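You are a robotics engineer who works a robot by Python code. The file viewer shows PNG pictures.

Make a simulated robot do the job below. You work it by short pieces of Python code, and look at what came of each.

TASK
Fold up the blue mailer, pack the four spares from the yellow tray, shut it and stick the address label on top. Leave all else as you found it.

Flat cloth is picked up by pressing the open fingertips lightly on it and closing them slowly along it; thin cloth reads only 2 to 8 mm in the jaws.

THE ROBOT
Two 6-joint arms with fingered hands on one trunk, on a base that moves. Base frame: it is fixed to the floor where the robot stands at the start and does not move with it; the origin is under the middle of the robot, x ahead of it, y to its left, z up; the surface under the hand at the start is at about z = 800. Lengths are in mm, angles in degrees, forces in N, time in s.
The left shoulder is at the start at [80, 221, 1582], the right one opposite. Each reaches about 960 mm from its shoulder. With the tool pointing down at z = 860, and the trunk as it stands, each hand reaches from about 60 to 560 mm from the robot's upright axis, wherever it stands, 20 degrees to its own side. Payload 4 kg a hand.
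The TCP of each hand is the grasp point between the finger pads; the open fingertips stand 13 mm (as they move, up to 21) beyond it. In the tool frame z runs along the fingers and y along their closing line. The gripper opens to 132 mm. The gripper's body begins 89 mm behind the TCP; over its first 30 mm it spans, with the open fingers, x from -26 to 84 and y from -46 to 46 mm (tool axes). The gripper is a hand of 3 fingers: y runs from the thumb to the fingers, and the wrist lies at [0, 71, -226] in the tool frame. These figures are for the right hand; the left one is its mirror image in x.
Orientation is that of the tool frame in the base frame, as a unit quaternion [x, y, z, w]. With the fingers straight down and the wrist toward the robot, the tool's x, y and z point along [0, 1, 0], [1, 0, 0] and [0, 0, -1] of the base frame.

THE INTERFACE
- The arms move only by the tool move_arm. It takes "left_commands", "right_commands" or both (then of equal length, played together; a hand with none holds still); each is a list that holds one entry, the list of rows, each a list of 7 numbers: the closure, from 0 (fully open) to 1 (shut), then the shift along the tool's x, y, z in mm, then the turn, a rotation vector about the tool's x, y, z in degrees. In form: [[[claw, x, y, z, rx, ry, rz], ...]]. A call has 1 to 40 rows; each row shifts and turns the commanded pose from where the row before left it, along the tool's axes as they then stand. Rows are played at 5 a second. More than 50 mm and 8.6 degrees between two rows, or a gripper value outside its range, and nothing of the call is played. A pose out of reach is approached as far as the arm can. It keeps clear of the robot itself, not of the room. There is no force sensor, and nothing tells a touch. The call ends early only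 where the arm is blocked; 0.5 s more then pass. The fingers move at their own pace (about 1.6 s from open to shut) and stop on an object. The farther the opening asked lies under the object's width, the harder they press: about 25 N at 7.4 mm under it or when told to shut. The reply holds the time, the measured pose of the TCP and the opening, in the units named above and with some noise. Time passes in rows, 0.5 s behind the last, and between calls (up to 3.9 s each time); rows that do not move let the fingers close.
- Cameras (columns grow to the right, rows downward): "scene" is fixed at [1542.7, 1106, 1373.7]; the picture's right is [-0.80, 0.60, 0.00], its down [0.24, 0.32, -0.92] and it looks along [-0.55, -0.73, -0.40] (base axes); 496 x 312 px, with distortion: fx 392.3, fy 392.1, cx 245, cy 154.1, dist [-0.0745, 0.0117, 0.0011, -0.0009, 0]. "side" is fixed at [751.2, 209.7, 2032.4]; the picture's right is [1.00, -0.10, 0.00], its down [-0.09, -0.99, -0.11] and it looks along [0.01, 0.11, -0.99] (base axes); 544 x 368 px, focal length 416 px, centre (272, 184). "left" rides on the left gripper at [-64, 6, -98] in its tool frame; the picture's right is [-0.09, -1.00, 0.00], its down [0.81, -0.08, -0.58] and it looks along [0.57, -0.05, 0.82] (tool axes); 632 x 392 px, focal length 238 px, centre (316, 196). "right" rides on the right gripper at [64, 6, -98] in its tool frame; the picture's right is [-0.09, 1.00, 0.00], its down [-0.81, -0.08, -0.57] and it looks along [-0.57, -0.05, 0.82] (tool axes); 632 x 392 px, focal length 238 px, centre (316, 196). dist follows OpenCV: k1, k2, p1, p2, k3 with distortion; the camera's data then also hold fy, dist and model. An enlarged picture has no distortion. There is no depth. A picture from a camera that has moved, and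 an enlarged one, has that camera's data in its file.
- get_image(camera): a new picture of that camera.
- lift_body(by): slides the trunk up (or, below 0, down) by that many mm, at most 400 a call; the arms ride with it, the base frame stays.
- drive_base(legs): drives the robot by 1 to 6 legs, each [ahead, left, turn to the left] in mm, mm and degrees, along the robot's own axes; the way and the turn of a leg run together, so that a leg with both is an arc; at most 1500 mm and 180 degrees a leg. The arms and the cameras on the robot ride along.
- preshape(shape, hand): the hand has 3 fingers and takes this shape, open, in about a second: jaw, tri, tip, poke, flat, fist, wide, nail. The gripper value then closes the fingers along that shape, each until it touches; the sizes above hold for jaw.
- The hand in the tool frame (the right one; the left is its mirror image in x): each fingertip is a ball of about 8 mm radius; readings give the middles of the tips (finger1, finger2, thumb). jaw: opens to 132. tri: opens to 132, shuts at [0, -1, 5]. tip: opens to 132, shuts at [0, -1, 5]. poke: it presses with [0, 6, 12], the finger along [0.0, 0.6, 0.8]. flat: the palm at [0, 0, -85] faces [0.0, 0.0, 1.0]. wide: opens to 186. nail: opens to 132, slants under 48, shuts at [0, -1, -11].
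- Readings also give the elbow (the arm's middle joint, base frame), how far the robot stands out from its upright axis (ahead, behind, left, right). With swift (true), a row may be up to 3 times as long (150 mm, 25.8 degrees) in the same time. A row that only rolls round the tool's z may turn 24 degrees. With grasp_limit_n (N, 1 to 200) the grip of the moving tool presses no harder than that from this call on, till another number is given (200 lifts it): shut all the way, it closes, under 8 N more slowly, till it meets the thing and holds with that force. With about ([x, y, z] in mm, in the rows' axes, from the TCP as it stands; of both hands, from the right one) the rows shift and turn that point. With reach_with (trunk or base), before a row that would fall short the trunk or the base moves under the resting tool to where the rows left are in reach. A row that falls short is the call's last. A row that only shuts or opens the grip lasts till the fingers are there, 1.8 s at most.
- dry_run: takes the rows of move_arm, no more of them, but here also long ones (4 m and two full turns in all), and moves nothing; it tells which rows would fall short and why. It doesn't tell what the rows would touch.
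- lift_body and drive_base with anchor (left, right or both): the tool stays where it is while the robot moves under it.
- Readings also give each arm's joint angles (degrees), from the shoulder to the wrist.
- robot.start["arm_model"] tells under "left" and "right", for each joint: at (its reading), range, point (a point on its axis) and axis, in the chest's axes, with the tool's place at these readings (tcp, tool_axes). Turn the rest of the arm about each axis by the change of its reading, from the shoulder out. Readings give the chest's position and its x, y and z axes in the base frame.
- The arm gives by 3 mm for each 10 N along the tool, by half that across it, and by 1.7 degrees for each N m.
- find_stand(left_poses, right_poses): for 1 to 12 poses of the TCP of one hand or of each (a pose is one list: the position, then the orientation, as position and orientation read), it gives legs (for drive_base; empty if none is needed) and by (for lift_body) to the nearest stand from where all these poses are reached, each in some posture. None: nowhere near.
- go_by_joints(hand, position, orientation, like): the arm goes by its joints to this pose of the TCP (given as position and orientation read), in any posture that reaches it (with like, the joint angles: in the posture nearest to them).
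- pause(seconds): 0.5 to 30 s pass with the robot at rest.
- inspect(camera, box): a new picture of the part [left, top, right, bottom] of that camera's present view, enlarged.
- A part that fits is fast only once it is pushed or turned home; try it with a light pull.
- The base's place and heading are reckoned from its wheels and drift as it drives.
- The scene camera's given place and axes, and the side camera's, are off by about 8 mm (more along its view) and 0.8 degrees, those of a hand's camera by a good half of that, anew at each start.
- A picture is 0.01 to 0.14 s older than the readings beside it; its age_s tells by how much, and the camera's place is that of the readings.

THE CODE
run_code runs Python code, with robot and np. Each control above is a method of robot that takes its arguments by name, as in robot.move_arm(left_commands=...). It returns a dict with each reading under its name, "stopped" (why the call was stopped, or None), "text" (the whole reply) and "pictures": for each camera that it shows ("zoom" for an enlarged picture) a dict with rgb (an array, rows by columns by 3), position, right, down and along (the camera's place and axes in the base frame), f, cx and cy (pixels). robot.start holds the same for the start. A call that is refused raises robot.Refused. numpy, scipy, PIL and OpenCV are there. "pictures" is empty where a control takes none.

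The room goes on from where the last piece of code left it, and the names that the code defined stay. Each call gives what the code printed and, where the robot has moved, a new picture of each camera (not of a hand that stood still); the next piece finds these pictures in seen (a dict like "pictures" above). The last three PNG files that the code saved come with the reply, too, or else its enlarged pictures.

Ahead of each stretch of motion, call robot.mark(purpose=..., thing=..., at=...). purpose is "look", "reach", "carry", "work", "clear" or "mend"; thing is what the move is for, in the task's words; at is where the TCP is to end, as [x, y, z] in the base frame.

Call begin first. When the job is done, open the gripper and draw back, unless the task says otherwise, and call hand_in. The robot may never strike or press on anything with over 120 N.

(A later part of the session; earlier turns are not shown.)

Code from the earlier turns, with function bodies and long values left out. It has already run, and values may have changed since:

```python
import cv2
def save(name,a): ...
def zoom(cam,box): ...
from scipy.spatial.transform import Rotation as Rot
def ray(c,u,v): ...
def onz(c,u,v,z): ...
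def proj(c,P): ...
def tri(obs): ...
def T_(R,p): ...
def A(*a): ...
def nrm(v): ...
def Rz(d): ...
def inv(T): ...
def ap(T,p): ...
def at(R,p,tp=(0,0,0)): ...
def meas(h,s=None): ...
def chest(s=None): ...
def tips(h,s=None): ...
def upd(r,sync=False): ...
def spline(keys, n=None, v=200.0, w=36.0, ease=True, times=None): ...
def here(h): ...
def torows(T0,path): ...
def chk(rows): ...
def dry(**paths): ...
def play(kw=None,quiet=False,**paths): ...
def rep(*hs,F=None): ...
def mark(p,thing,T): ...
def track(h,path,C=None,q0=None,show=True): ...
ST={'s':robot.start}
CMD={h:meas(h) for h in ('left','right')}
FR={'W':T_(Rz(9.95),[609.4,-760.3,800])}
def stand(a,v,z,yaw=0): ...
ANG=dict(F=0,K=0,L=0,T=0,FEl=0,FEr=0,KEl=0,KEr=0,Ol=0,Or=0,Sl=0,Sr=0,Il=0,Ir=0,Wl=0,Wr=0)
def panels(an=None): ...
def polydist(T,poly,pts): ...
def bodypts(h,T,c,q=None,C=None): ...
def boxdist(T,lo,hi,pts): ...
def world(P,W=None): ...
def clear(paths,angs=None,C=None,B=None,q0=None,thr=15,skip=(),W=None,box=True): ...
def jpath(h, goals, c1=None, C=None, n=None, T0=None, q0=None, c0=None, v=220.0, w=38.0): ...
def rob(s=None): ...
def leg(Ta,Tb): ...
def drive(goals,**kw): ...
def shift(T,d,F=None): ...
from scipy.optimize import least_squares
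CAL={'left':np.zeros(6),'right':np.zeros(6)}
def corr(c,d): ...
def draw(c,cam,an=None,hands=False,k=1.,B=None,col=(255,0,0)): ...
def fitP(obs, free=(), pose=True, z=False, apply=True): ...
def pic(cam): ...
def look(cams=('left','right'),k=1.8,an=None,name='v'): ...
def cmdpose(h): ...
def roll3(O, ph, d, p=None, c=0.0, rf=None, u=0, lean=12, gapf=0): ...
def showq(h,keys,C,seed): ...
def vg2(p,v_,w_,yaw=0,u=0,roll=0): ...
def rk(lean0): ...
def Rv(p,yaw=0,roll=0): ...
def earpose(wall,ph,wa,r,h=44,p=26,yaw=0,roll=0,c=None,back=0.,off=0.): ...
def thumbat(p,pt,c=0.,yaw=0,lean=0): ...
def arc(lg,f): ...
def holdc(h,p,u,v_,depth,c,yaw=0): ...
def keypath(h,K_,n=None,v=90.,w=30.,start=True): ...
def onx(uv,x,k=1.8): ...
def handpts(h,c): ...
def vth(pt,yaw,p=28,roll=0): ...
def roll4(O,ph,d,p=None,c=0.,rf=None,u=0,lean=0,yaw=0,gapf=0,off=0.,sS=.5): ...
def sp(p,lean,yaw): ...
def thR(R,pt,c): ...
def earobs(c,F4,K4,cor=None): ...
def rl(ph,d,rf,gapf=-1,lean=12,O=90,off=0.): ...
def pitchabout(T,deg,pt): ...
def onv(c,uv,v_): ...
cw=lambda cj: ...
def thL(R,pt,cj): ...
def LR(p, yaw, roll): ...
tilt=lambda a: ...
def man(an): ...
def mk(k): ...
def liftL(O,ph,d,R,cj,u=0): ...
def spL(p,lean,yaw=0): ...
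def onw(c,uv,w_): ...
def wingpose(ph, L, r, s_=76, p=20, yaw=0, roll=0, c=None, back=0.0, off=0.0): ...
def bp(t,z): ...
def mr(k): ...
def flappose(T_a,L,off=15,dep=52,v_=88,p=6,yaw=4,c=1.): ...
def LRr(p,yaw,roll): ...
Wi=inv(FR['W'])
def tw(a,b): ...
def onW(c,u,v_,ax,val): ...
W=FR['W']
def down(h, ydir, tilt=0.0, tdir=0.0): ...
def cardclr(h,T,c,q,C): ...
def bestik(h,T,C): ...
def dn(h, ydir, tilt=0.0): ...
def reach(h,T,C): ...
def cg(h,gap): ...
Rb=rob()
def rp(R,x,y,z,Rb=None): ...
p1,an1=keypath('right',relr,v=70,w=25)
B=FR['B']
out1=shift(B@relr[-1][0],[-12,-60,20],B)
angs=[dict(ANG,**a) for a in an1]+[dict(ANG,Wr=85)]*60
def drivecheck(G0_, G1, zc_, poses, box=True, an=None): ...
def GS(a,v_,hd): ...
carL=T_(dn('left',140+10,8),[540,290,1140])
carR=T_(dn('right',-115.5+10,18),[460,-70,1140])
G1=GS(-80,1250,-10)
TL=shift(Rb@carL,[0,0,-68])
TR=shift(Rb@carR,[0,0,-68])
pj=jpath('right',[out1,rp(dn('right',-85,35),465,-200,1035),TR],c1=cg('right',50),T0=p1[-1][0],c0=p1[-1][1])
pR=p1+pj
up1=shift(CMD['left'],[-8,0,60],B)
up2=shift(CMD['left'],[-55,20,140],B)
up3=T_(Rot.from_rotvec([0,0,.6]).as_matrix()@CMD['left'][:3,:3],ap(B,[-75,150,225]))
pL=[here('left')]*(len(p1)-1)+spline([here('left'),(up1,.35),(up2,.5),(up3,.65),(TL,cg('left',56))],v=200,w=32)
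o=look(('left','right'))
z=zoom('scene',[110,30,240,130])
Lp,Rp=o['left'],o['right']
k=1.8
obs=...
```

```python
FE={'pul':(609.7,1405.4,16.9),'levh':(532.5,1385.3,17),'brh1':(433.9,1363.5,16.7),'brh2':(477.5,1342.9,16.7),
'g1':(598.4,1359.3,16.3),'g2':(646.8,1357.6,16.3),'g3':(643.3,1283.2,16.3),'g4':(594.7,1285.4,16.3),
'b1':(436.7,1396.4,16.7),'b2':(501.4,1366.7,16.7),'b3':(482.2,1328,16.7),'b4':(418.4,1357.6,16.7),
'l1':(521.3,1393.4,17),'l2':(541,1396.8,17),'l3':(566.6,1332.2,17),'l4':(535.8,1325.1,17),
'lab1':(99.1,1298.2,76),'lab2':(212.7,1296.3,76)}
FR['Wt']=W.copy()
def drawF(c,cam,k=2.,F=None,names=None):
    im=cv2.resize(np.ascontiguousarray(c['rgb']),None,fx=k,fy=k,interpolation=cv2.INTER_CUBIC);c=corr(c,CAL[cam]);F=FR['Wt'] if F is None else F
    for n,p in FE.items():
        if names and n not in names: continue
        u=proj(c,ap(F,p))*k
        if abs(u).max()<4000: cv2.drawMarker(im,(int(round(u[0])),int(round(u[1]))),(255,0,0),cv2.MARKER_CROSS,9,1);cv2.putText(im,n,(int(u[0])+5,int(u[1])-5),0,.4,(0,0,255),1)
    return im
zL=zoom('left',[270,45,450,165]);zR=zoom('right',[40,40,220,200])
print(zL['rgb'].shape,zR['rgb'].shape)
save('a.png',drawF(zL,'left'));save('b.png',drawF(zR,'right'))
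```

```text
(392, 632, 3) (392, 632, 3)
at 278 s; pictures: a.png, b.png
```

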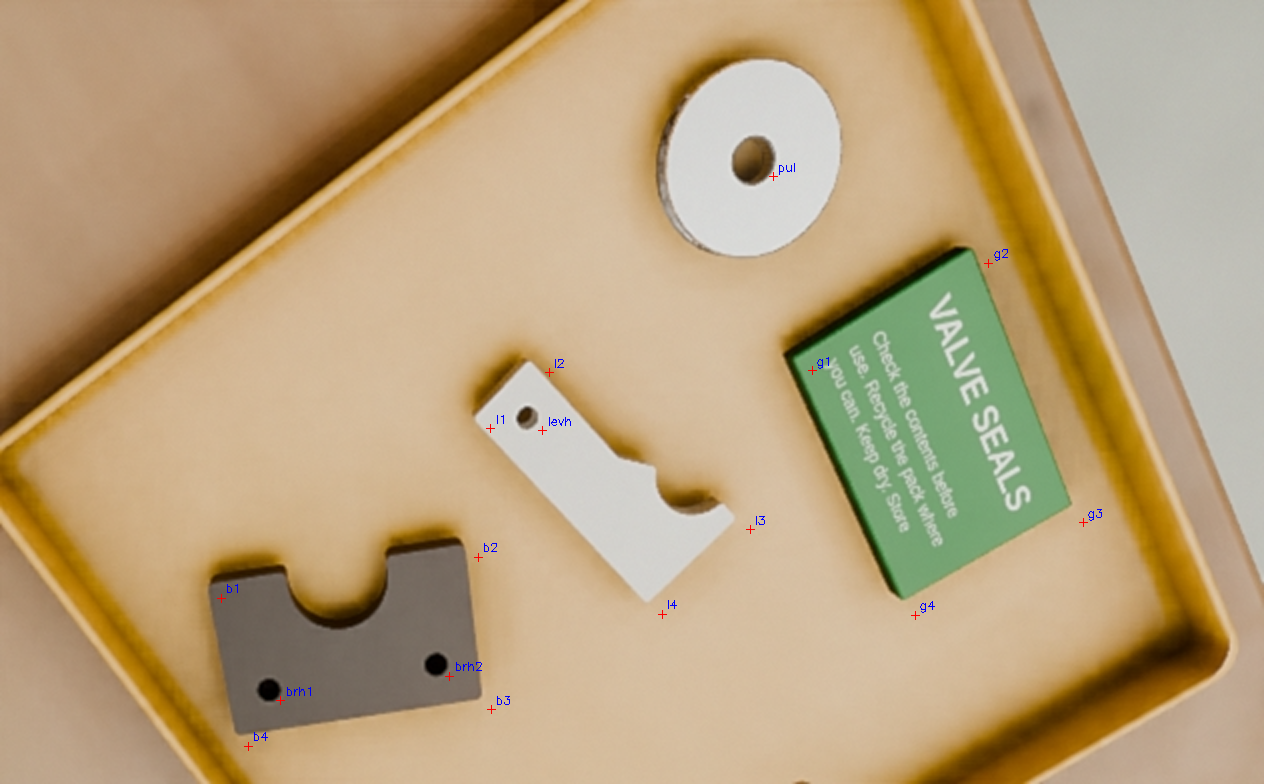

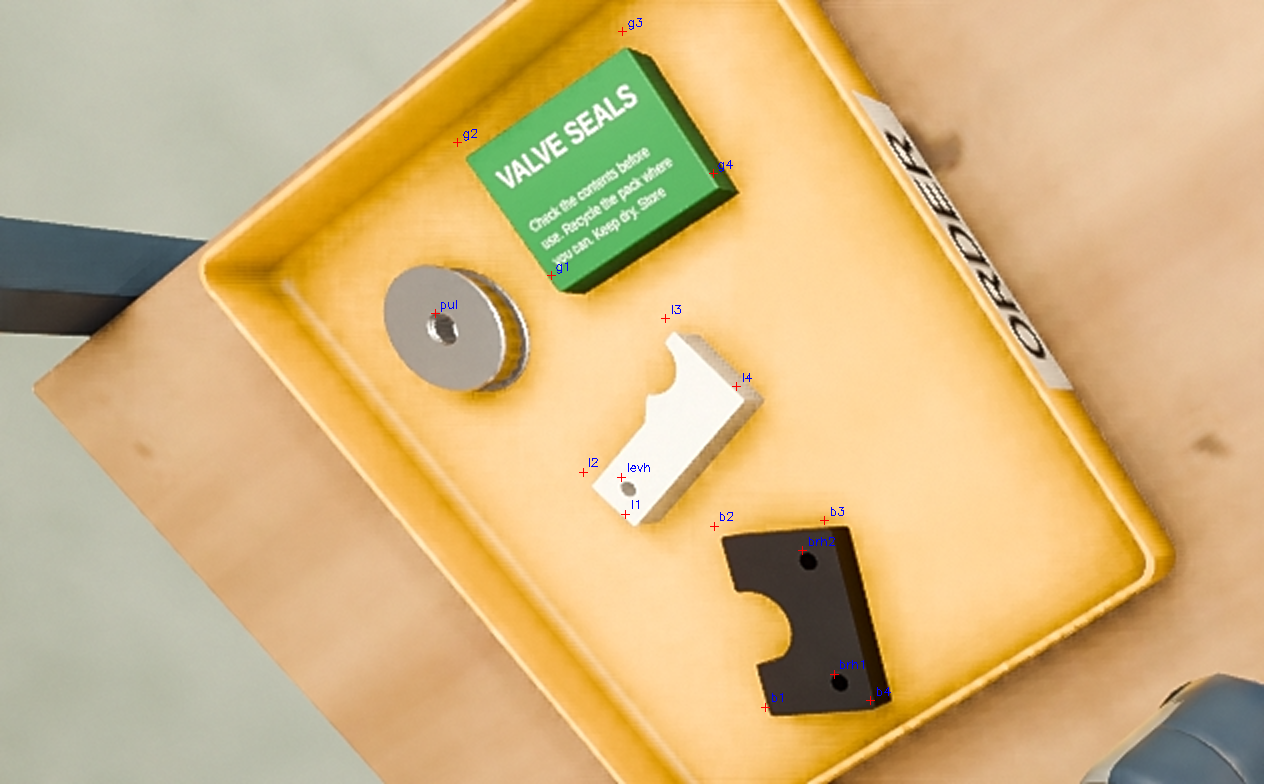

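```python
oL=dict(pul=(753,160),levh=(527,417),brh1=(269,690),brh2=(436,664),g1=(790,357),g2=(972,250),g3=(1071,505),g4=(902,600),b1=(209,585),b2=(464,543),b3=(481,697),b4=(235,735),l1=(474,415),l2=(530,360),l3=(735,519),l4=(648,602))
oR=dict(pul=(443,328),levh=(628,489),brh1=(840,683),brh2=(808,561),g1=(562,291),g2=(467,157),g3=(627,47),g4=(715,178),b1=(772,715),b2=(722,538),b3=(833,527),b4=(876,708),l1=(633,526),l2=(592,486),l3=(674,333),l4=(744,399))
def fitF(obs,F0=None,freez=True,key='Wt',apply=True,c0=(540,1360,0)):
    F0=FR[key] if F0 is None else F0
    def mkF(x): return F0@T_(np.eye(3),A(*c0)+A(x[0],x[1],x[2] if freez else 0))@T_(Rz(x[3]),[0,0,0])@T_(np.eye(3),-A(*c0))
    rays=[(ray(corr(c,CAL[cam]),uv[0]/k_,uv[1]/k_),FE[n]) for c,cam,k_,d in obs for n,uv in d.items()]
    def f(x):
        F=mkF(x);return np.r_[np.ravel([np.cross(ap(F,p)-o,d) for (o,d),p in rays]),x*.02]
    s=least_squares(f,np.zeros(4));print('fitF',s.x.round(2),'res',np.linalg.norm(s.fun[:-4].reshape(-1,3),axis=1).round(1))
    if apply: FR[key]=mkF(s.x)
    return mkF(s.x)
for n in oL:
    P,r_=tri([(corr(zL,CAL['left']),oL[n][0]/2,oL[n][1]/2),(corr(zR,CAL['right']),oR[n][0]/2,oR[n][1]/2)]);print(n,(ap(Wi,P)-FE[n]).round(1),r_)
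fitF([(zL,'left',2,oL)],apply=False);fitF([(zR,'right',2,oR)],apply=False)
fitF([(zL,'left',2,oL),(zR,'right',2,oR)]);Wt=FR['Wt']
C=chest();print((inv(Wt)@C)[:3,3])
for n,h,p,y,tl in (('pulley','left',(609.7,1405.4),140,3),('pulley','left',(609.7,1405.4),150,3),('bracket','right',(457,1356),-115.5,3),('bracket','right',(457,1356),-115.5,0)):
    T=Wt@at(dn(h,y,tl),[p[0],p[1],14],[0,0,4.5]);q=bestik(h,T,C);print(n,'r %.0f'%reach(h,T,C),None if q is None else (q.round(0),cardclr(h,T,.6,q,C)))
```

```text
pul [-1.8  5.3 -5.4] [0.5, 0.5]
levh [-2.2  4.5 -5.1] [0.8, 0.8]
brh1 [-2.8  3.3 -4.9] [0.9, 0.9]
brh2 [-2.4  3.7 -5. ] [0.7, 0.7]
g1 [-2.4  4.6 -6.6] [0.3, 0.3]
g2 [-1.3  4.  -5.2] [0.6, 0.6]
g3 [-0.3  4.4 -5.1] [0.8, 0.8]
g4 [ 0.4  3.3 -5.4] [0.7, 0.7]
b1 [-2.5  4.  -5.7] [0.8, 0.8]
b2 [-2.5  4.2 -5.9] [1.1, 1.1]
b3 [-1.5  2.7 -6.7] [0.6, 0.6]
b4 [-2.8  3.5 -5.4] [0.5, 0.5]
l1 [-2.4  4.5 -5.4] [0.7, 0.7]
l2 [-2.9  4.7 -5.4] [0.8, 0.8]
l3 [-2.4  3.5 -4.7] [0.9, 0.9]
l4 [-2.1  3.6 -5.3] [0.8, 0.8]
fitF [-1.56  4.57 -2.43  0.36] res [0.5 0.2 0.3 0.1 1.4 0.8 0.7 0.3 0.7 0.4 0.8 0.3 0.3 0.6 1.  0.3]
fitF [-4.11  1.27 -1.1   0.45] res [0.2 0.4 0.5 0.6 1.2 0.7 0.3 2.6 0.7 0.7 1.3 0.6 0.3 0.9 0.9 0.5]
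fitF [-2.12  3.97 -5.02  0.41] res [1.3 0.9 0.3 0.2 0.5 1.5 2.  1.3 1.  0.9 1.2 0.4 0.8 0.5 1.1 0.7 0.6 1.  1.5 1.2 1.3 0.7 0.4 2.8 1.  1.6 1.5 1.2 1.1 1.6 1.2 1.1]
[ -88.55 1222.02  693.52]
pulley r 692 (array([ 11.,  28.,  44.,  35., -45., 118.]), np.float64(269.3857902437803))
pulley r 688 (array([ 10.,  27.,  47.,  27., -40., 133.]), np.float64(262.3197897099706))
bracket r 717 (array([-43.,  40.,  23.,  35., -31., 123.]), np.float64(50.618828037437055))
bracket r 722 None
at 278 s; pictures: none, as the robot has not moved
```

```python
fitF([(zL,'left',2,oL)],F0=shift(W,[0,0,-3]),freez=False);Wt=FR['Wt']
cL=corr(zL,CAL['left']);Wti=inv(Wt)
e=[ap(Wti,onz(cL,u/2,v_/2,813.9))-FE['pul'] for u,v_ in ((842,140),(760,58),(745,256),(666,170))];print([np.linalg.norm(x[:2]).round(1) for x in e])
def gpose(h,p,y,tl,zc_): return FR['Wt']@at(dn(h,y,tl),[p[0],p[1],zc_],[0,-.5,4.5])
hov=gpose('left',(609.7,1405.4),145,2,17+8.3+30)
mid=shift(hov,[-25,5,110],W)
pL=spline([here('left'),(mid,cg('left',55)),(hov,cg('left',55))],v=200)
print(len(pL),chk(torows(CMD['left'],pL)))
clear(dict(left=pL,right=[here('right')]),thr=60,box=False)
d_=dry(left=pL+[(shift(hov,[0,0,-42]),cg('left',55))])
```

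```text
fitF [-1.54  4.44  0.    0.36] res [0.6 0.2 0.3 0.2 1.3 0.8 0.9 0.4 0.6 0.4 0.8 0.4 0.4 0.7 1.  0.4]
[np.float64(21.6), np.float64(22.2), np.float64(21.0), np.float64(21.7)]
10 (np.float64(37.9437558184288), np.float64(1.3916952318981337))
left n 10 max err 0.0 qmin [ 11.  15.  58.  21. -99. 131.] qmax [ 12.  25. 120.  28. -51. 146.] end [ 11.  25.  58.  28. -51. 131.] maxstep 9
right n 10 max err 0.0 qmin [ -19.    4.  136.   24. -101.  131.] qmax [ -19.    4.  136.   24. -101.  131.] end [ -19.    4.  136.   24. -101.  131.] maxstep 0
  near: l fing-table 48@9; l tip-table 44@9
DRY: every row is in reach
left fingertips at the last pose, as now bent (base frame): [[940.0, 768.0, 810.0], [931.0, 745.0, 809.0], [1002.0, 726.0, 810.0]]
at 278 s; pictures: scene, side
```

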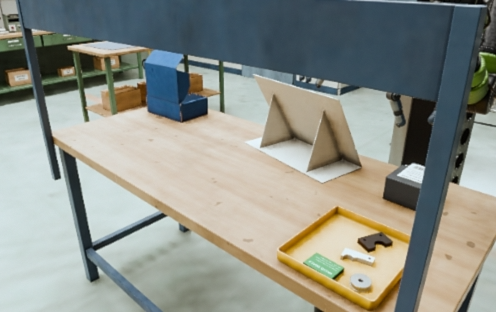

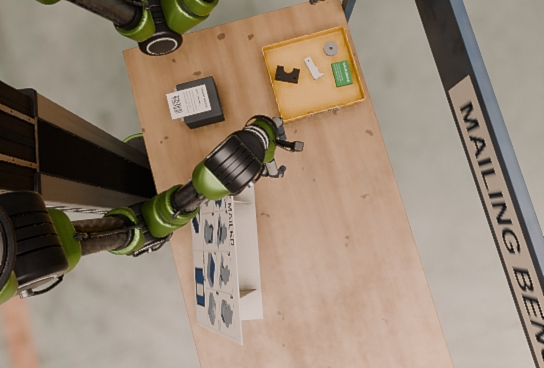

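```python
mark('reach','spare: pulley',shift(hov,[0,0,-42]))
r=play(left=pL,quiet=True);rep('left',F=Wt)
zL2=pic('left');save('a.png',drawF(zL2,'left'))
```

```text
left tcp [ 609.9  1405.13   58.1 ] err [ 0.7  -0.42 -1.7 ] ang 0.1 gap 56.0 q [ 11.  24.  59.  27. -51. 132.] 
   tips [[587.7, 1436.4, 53.5], [573.6, 1415.7, 52.4], [640.1, 1383.0, 54.0]]
t 280.7 chest z 1488.9
at 281 s; pictures: scene, left, side, a.png
```

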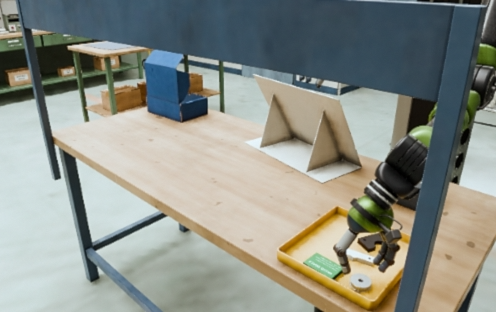

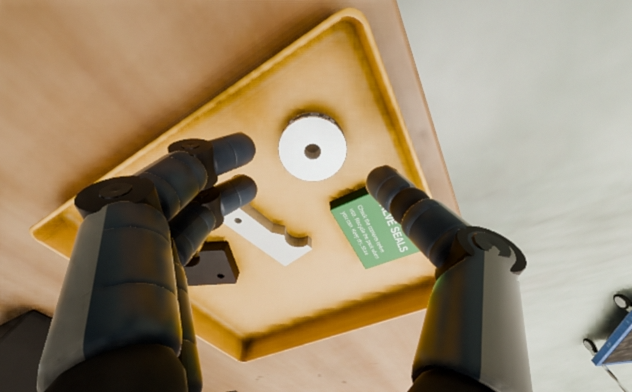

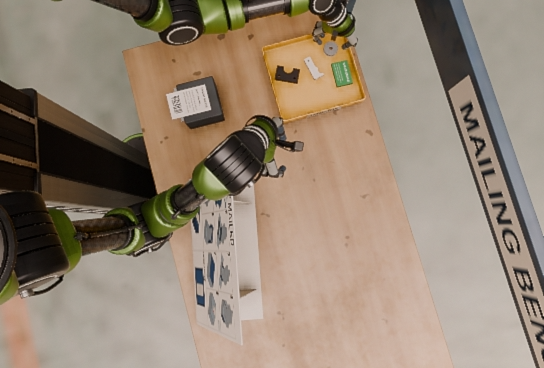

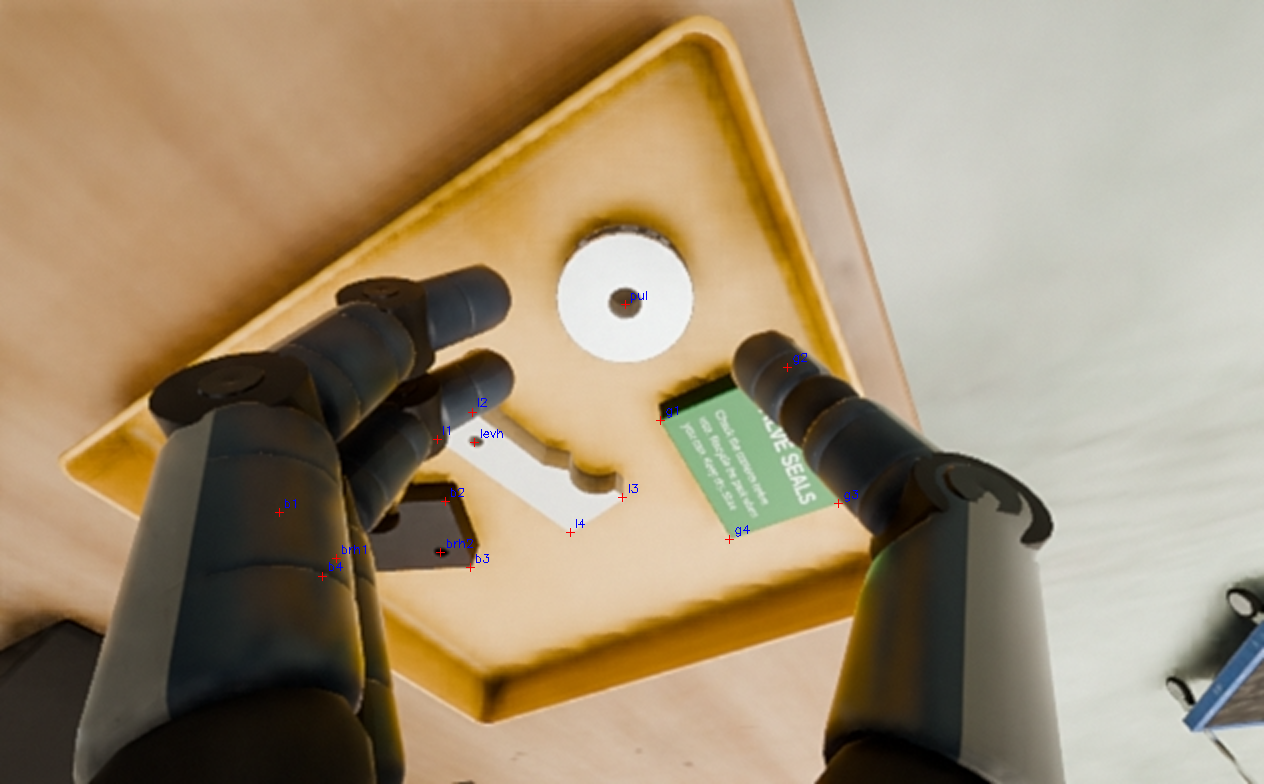

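```python
oL2=dict(pul=(625,302),levh=(475,440),brh2=(440,551),g1=(662,420),g4=(731,540),l3=(621,497),l4=(570,532),b3=(470,566))
F2=fitF([(zL2,'left',2,oL2),(zL,'left',2,oL)],apply=False)
for n in oL2:
    P,r_=tri([(corr(zL,CAL['left']),oL[n][0]/2,oL[n][1]/2),(corr(zL2,CAL['left']),oL2[n][0]/2,oL2[n][1]/2)]);print(n,(ap(Wti,P)-FE[n]).round(1),r_)
F2=fitF([(zL2,'left',2,oL2)],apply=False)
cR=corr(zR,CAL['right'])
# thickness from the right camera's slanted view
def thick(c,top,bot,zt=814):
    P=onz(c,top[0]/2,top[1]/2,zt);o,d=ray(c,bot[0]/2,bot[1]/2);t=((P-o)[:2]@d[:2])/(d[:2]@d[:2]);return zt-(o+t*d)[2]
print([thick(cR,a,b).round(1) for a,b in (((715,178),(738,193)),((744,399),(764,399)),((833,527),(849,526)),((562,291),(583,293)))])
zz=zoom('left',[260,90,380,230]);save('a.png',drawF(zz,'left'))
```

```text
fitF [ 0.09 -0.01 -0.19 -0.04] res [0.7 0.8 0.4 0.6 1.  0.7 0.1 0.3 0.6 0.2 0.4 0.3 1.3 0.7 0.9 0.4 0.5 0.3 0.8 0.4 0.4 0.7 1.  0.4]
pul [ 0.3  0.3 -1.1] [0.1, 0.1]
levh [ 0.1  0.1 -1.2] [0.1, 0.1]
brh2 [-0.3 -0.1 -0.9] [0.1, 0.1]
g1 [-0.4 -0.4 -1.1] [0.9, 0.9]
g4 [ 0.3 -0.1  0.8] [0.2, 0.2]
l3 [-0.6 -0.8 -0.8] [0.5, 0.5]
l4 [-0.1 -0.5 -0.6] [0.1, 0.1]
b3 [ 0.5 -0.1 -0.3] [0.4, 0.4]
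fitF [ 0.65  0.53  0.34 -0.23] res [0.5 0.5 0.3 0.5 0.7 0.8 0.1 0.4]
[np.float64(11.9), np.float64(11.1), np.float64(9.9), np.float64(9.4)]
at 281 s; pictures: a.png
```

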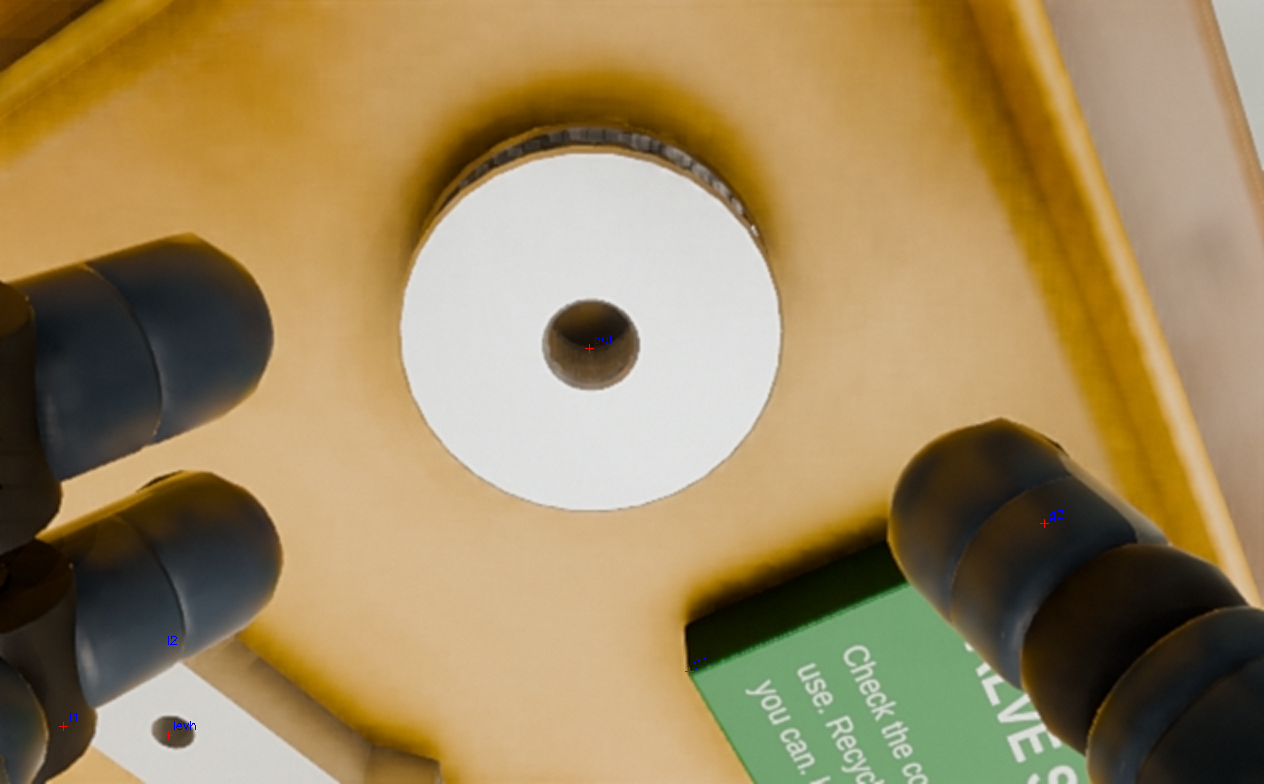

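```python
POLY={'green':[FE[k][:2] for k in('g1','g2','g3','g4')],'lever':[FE[k][:2] for k in('l1','l2','l3','l4')],'bracket':[FE[k][:2] for k in('b1','b2','b3','b4')],
'pulley':[(609.7+21.5*np.cos(t),1405.4+21.5*np.sin(t)) for t in np.linspace(0,2*np.pi,17)[:-1]]}
def trayclr(h,path,skip=(),thr=20):
    best={}
    for i,(T,c) in enumerate(path):
        P,N=bodypts(h,inv(FR['Wt'])@T,c);ds={}
        for k,(lo,hi) in dict(far=((660,1220,0),(666,1460,32)),near=((404,1220,0),(410,1460,32)),lw=((404,1455,0),(666,1461,32)),rw=((404,1219,0),(666,1225,32)),disp=((120,1275,0),(242,1395,78))).items(): ds[k]=boxdist(np.eye(4),lo,hi,P[:,:3])-P[:,3]
        for k,pl in POLY.items():
            if k not in skip: ds[k]=np.min([polydist(T_(np.eye(3),[0,0,zz_]),pl,P[:,:3]) for zz_ in(8,11,14,16)],0)-P[:,3]
        for k,d in ds.items():
            if d.min()<best.get(k,(thr,))[0]: best[k]=(round(float(d.min()),1),str(N[d.argmin()]),i)
    print(h,best)
g=gpose('left',(609.7+.9,1405.4-.8),140,2,14.6);g=shift(g,[-.5,.4,0],Wt)
pL=spline([here('left'),(shift(g,[0,0,18]),cg('left',49)),(g,cg('left',49))],v=70)
trayclr('left',pL);print(len(pL))
```

```text
left {'lw': (2.2, 'f1', 4), 'far': (6.0, 'th', 4), 'pulley': (3.0, 'thtip', 4), 'green': (14.6, 'th', 4)}
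5
at 281 s; pictures: none, as the robot has not moved
```

```python
g=gpose('left',(609.7+.3,1405.4-.4),147,2,14.6)
pL=spline([here('left'),(shift(g,[0,0,18]),cg('left',48)),(g,cg('left',48))],v=70)
trayclr('left',pL)
r=play(left=pL,quiet=True);rep('left',F=Wt)
tp=ap(Wti,tips('left'))
if not ST['bad'] and tp[:,2].max()<15.5:
    r=play(left=[(g,cg('left',20))],kw=dict(grasp_limit_n=14),quiet=True);rep('left',F=Wt)
```

```text
left {'lw': (6.0, 'f1', 4), 'far': (3.1, 'th', 4), 'pulley': (2.6, 'thtip', 4), 'green': (18.4, 'th', 4)}
left tcp [ 611.68 1405.42   22.  ] err [2.18 0.28 2.9 ] ang 0.3 gap 48.4 q [ 10.  27.  47.  30. -43. 129.] 
   tips [[591.5, 1433.1, 16.9], [575.9, 1414.4, 16.3], [638.9, 1387.6, 17.5]]
t 282.3 chest z 1489.6
at 282 s; pictures: scene, left, side
```

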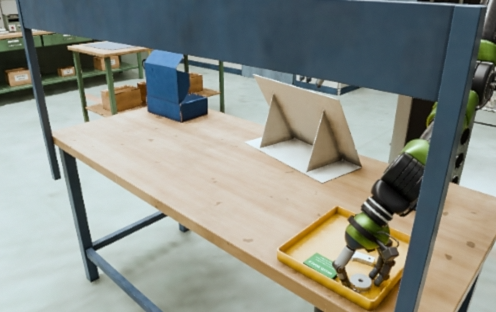

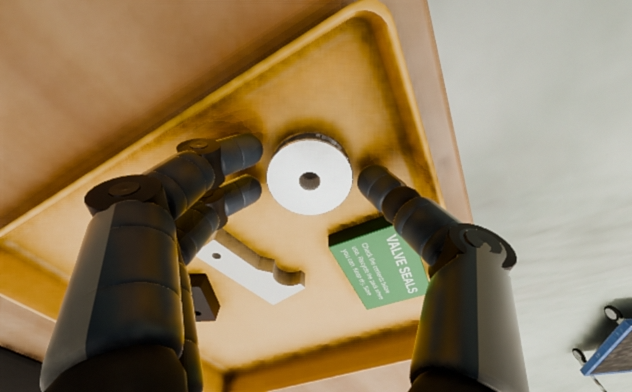

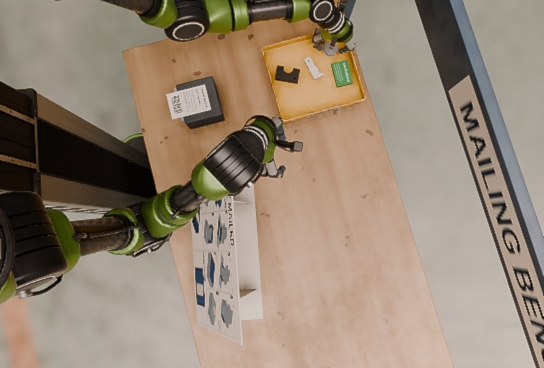

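```python
def campose(h):
    c=pic(h);R=np.array([c['right'],c['down'],c['along']]).T;Tc=T_(R,c['position'])
    s=-1 if h=='left' else 1
    return c,Tc
c,Tc=campose('left')
print(ap(Wti,c['position']),ap(Wti@CMD['left'],[-64,6,-98]),ap(Wti@meas('left'),[-64,6,-98]))
c,Tc=campose('left');print(ap(Wti,c['position']))
zz=zoom('left',[220,100,420,240]);save('a.png',drawF(zz,'left'))
zz2=zoom('scene',[315,245,405,305]);save('b.png',cv2.resize(zz2['rgb'],None,fx=2,fy=2,interpolation=cv2.INTER_CUBIC))
```

```text
[ 639.6  1458.89  121.  ] [ 637.44 1459.18  119.27] [ 639.93 1459.84  121.88]
[ 639.6  1458.89  121.  ]
at 282 s; pictures: a.png, b.png
```

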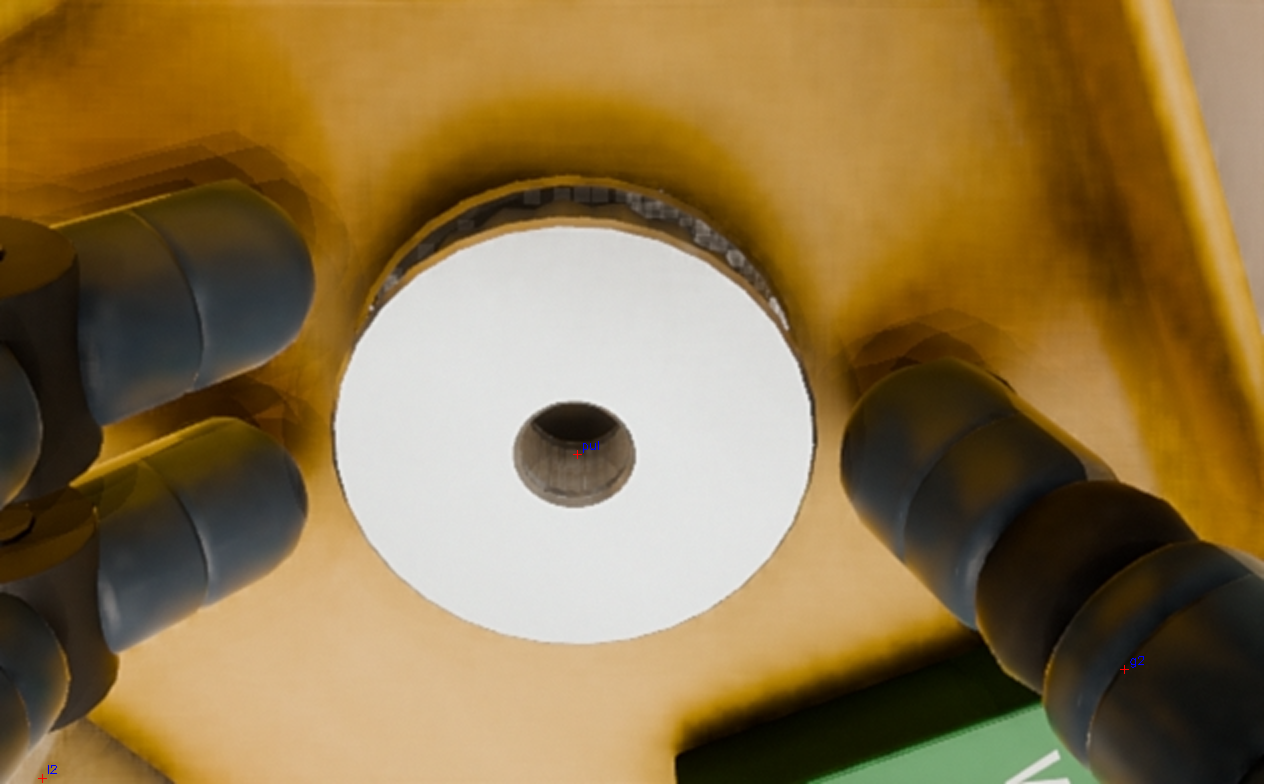

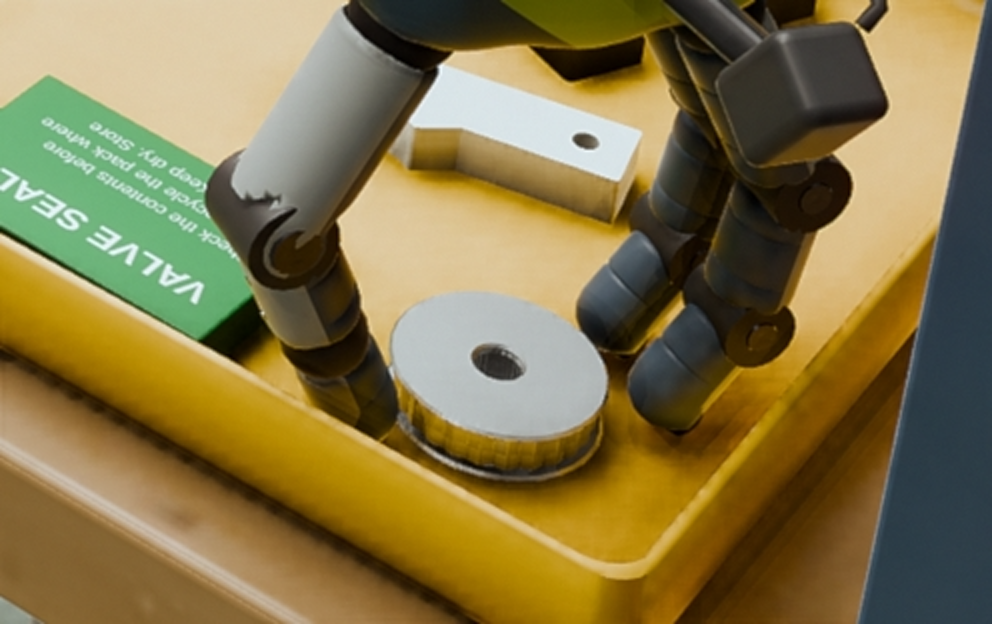

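```python
g2=shift(g,[-1,0,-3.2],Wt)
r=play(left=[(g2,cg('left',48)),(g2,cg('left',20))],kw=dict(grasp_limit_n=14),quiet=True);rep('left',F=Wt)
zz=zoom('left',[220,100,420,240]);save('a.png',drawF(zz,'left'))
zz2=zoom('scene',[315,245,405,305]);save('b.png',cv2.resize(zz2['rgb'],None,fx=2,fy=2,interpolation=cv2.INTER_CUBIC))
```

```text
left tcp [ 611.51 1405.04   20.4 ] err [ 3.01 -0.1   4.5 ] ang 0.1 gap 38.7 q [ 10.  27.  47.  30. -43. 129.] 
   tips [[597.6, 1428.6, 16.2], [581.4, 1409.7, 15.7], [633.0, 1391.5, 17.7]]
t 283.4 chest z 1489.4
at 283 s; pictures: scene, left, side, a.png, b.png
```

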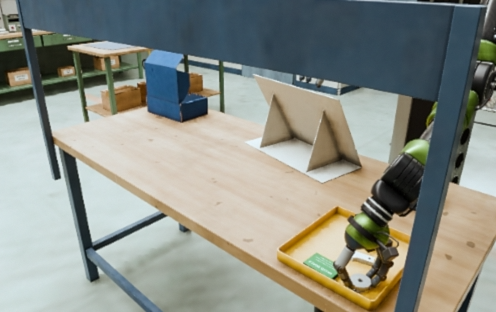

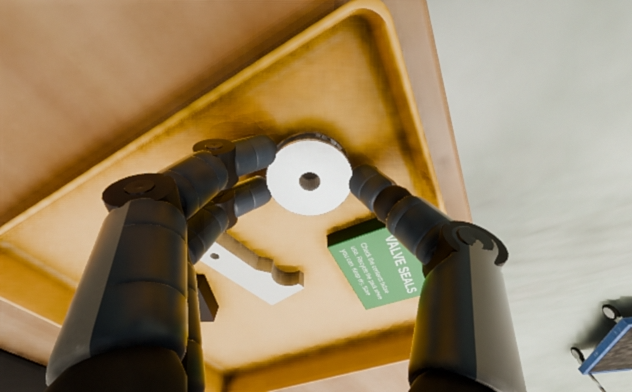

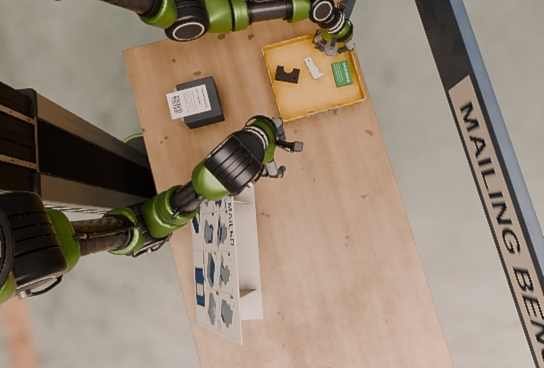

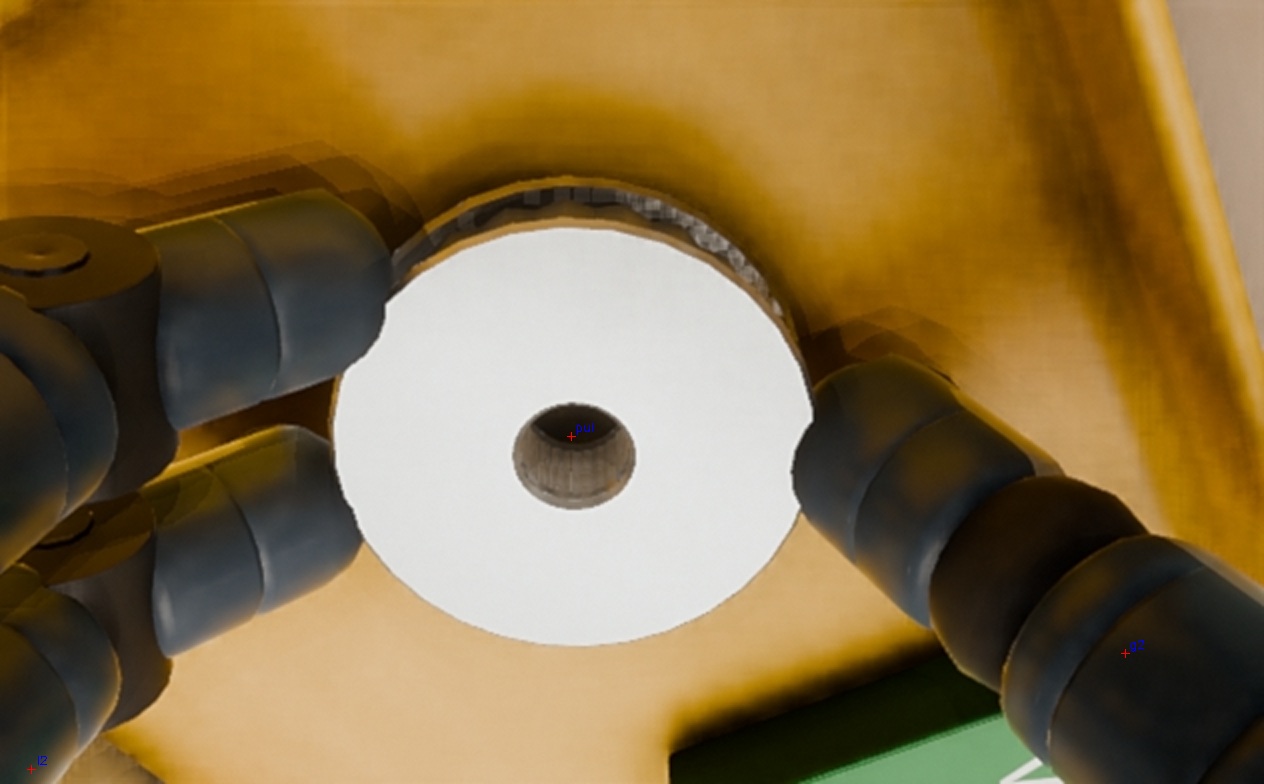

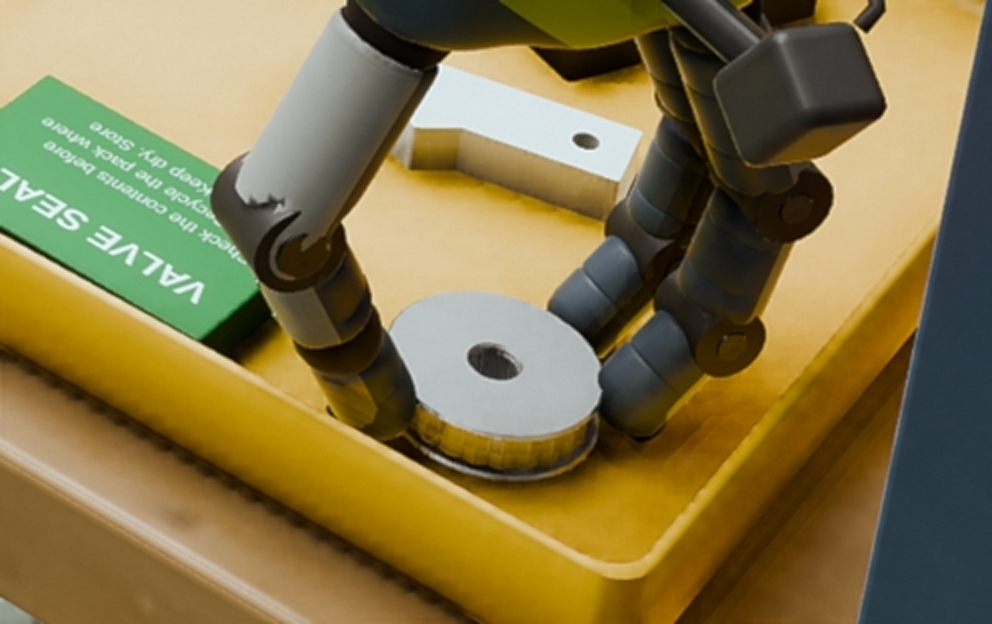

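```python
mark('carry','spare: pulley',shift(g2,[0,0,30]))
cP=cg('left',20)
r=play(left=[(shift(g2,[2,0,d],Wt),cP) for d in (5,11,19,28)],quiet=True);rep('left',F=Wt)
zz=zoom('left',[220,100,420,240]);save('a.png',drawF(zz,'left'))
zz2=zoom('scene',[315,235,405,295]);save('b.png',cv2.resize(zz2['rgb'],None,fx=2,fy=2,interpolation=cv2.INTER_CUBIC))
```

```text
left tcp [ 609.78 1406.17   44.  ] err [-0.71  1.03  0.1 ] ang 0.2 gap 38.0 q [ 11.  25.  55.  27. -48. 132.] 
   tips [[595.9, 1429.8, 39.9], [579.4, 1411.9, 39.0], [631.3, 1392.6, 41.2]]
t 284.7 chest z 1488.8
at 285 s; pictures: scene, left, side, a.png, b.png
```

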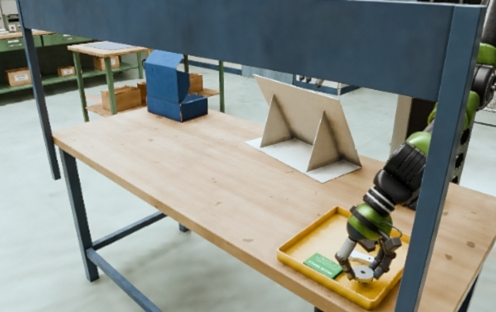

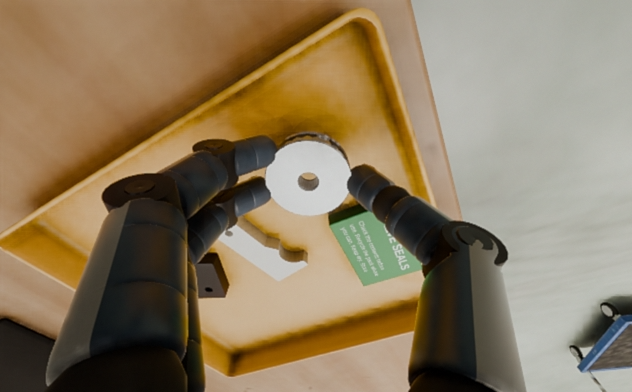

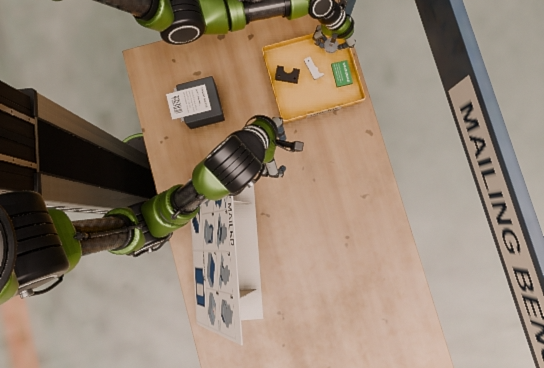

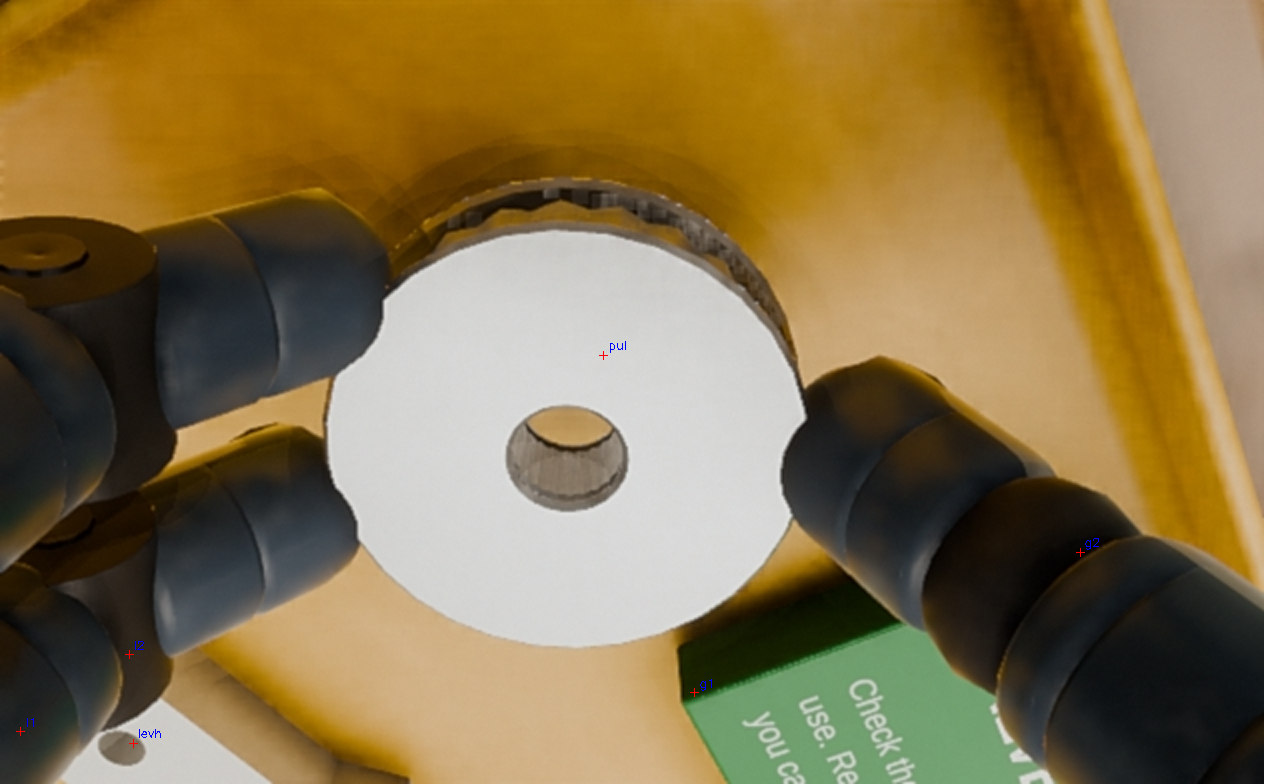

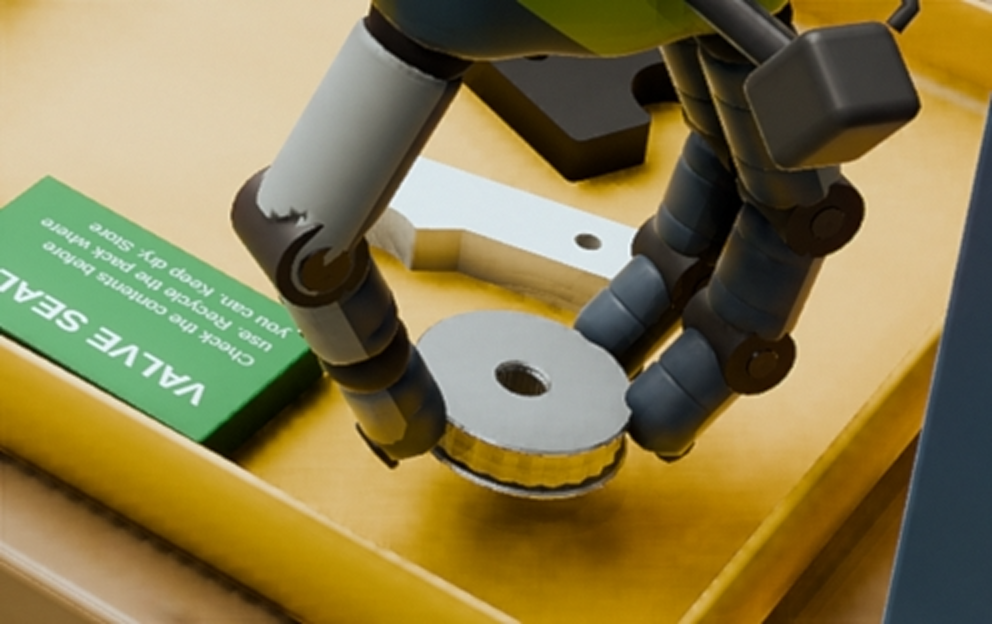

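```python
HOLD={}
HOLD['pulley']=ap(inv(meas('left')),ap(Wt,[609.7-1,1405.4+1,16.5+23.6]));print(HOLD)
# bracket: thumb into the notch
b1,b2,b3,b4=[A(*FE[k][:2]) for k in('b1','b2','b3','b4')]
ex=nrm((b2-b1)+(b3-b4));ey=A(ex[1],-ex[0]);bc=(b1+b2+b3+b4)/4;print(bc,ex,ey,np.linalg.norm(b2-b1),(b4-b1)@ey,np.degrees(np.arctan2(ey[1],ey[0])))
nt=[ap(Wti,onz(cL,u/2,v_/2,813.7))[:2]-bc for u,v_ in((286,572),(387,553),(340,628))];print([(round(p@ex,1),round(p@ey,1)) for p in nt])
yb=np.degrees(np.arctan2(ey[1],ey[0]))
gB=gpose('right',bc+ey*7.5,yb,2,14.5);hovB=shift(gB,[0,0,38])
Rb=rob();carL=T_(dn('left',105,10),[480,340,1140]);TL=Rb@carL
pL=spline([here('left'),(shift(CMD['left'],[-20,10,80],Wt),cP),(TL,cP)],v=170,w=25)
m1=T_(Rot.from_matrix(np.array([CMD['right'][:3,:3],gB[:3,:3]])).mean().as_matrix(),ap(Wt,[440,1240,270]))
pR=[here('right')]*5+spline([here('right'),(m1,cg('right',40)),(shift(hovB,[0,-8,60],Wt),cg('right',40)),(hovB,cg('right',40))],v=200)
print(len(pL),len(pR),chk(torows(CMD['left'],pL)),chk(torows(CMD['right'],pR)))
clear(dict(left=pL,right=pR+[(gB,cg('right',40))]),thr=80,box=False,W=Wt)
trayclr('right',pR+[(gB,cg('right',40))],skip=('bracket',))
d_=dry(right=pR+[(gB,cg('right',40))])
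```

```text
{'pulley': array([0.53, 1.02, 3.89])}
[ 459.67 1362.18] [ 0.91 -0.42] [-0.42 -0.91] 71.19115113551685 42.897571135117445 -114.7723129628769
[(np.float64(-13.3), np.float64(-22.1)), (np.float64(14.9), np.float64(-22.7)), (np.float64(-1.1), np.float64(-4.4))]
15 19 (np.float64(32.029548372029076), np.float64(4.804135293017578)) (np.float64(38.83167883661008), np.float64(1.5488587743109468))
left n 20 max err 51.5 qmin [  11.   14.   58.   24. -115.  110.] qmax [ 28.  24. 124.  53. -50. 138.] end [  28.   14.  124.   53. -115.  110.] maxstep 8
right n 20 max err 0.0 qmin [ -43.    4.   24.   18. -101.  122.] qmax [-20.  40. 136.  36. -33. 143.] end [-43.  40.  24.  36. -33. 122.] maxstep 19
  near: l fing-other 75@14; l fing-table 47@0; l tip-table 43@0; r arm-card 37@17; r fing-table 10@19; r tip-table 6@19
right {'near': (7.4, 'f2', 19)}
DRY: every row is in reach
right fingertips at the last pose, as now bent (base frame): [[830.0, 629.0, 811.0], [807.0, 635.0, 811.0], [836.0, 697.0, 812.0]]
at 285 s; pictures: scene, side
```

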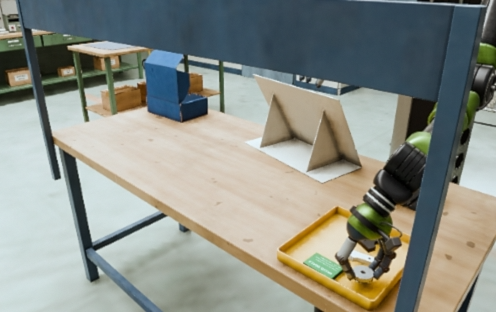

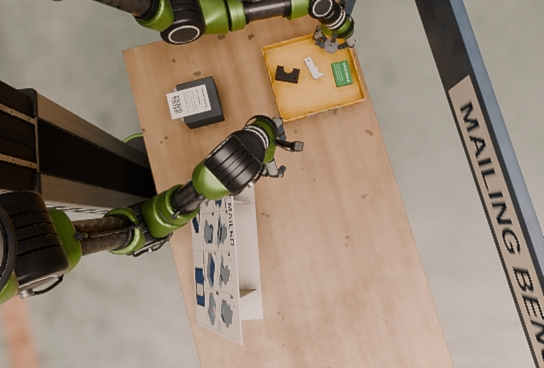

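```python
gB=gpose('right',bc+ey*8.6+ex*.5,yb,2,15.);hovB=shift(gB,[0,0,38]);cB=cg('right',36)
carL=T_(dn('left',115,26),[490,340,1140]);TL=Rb@carL
pL=spline([here('left'),(shift(CMD['left'],[-20,10,80],Wt),cP),(TL,cP)],v=170,w=25)
pR=[here('right')]*4+spline([here('right'),(m1,cB),(shift(hovB,[0,-8,60],Wt),cB),(hovB,cB)],v=200)
qe=clear(dict(left=pL,right=pR),thr=80,box=False,W=Wt)
assert max(track('left',pL,show=False)[1])<1
mark('reach','spare: bracket',gB)
r=play(left=pL,right=pR,quiet=True);rep(F=Wt)
zR2=pic('right');save('a.png',drawF(zR2,'right'))
zz=zoom('left',[220,100,420,240]);save('b.png',zz['rgb'])
```

```text
left n 18 max err 0.0 qmin [  11.    4.   58.   24. -107.  103.] qmax [ 27.  24. 133.  43. -50. 138.] end [  27.    4.  133.   43. -107.  103.] maxstep 8
right n 18 max err 0.0 qmin [ -42.    4.   44.   18. -101.  131.] qmax [-20.  33. 136.  27. -44. 143.] end [-42.  33.  44.  27. -44. 133.] maxstep 9
  near: l fing-other 70@12; l fing-table 47@0; l tip-table 43@0; r arm-card 36@16; r fing-table 49@17; r tip-table 44@17
left tcp [ 447.65 1476.52  342.6 ] err [ 2.28 -1.99 -0.4 ] ang 0.1 gap 37.1 q [  26.    4.  134.   43. -107.  104.] 
   tips [[453.5, 1503.6, 343.7], [432.5, 1499.7, 332.9], [455.8, 1452.4, 340.3]]
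right tcp [ 456.41 1354.79   56.7 ] err [ 0.24  1.02 -0.8 ] ang 0.1 gap 36.2 q [-42.  32.  46.  27. -45. 134.] 
   tips [[456.8, 1326.6, 52.7], [434.7, 1336.4, 51.7], [468.0, 1378.9, 52.6]]
t 289.0 chest z 1488.7
at 289 s; pictures: scene, right, left, side, a.png, b.png
```

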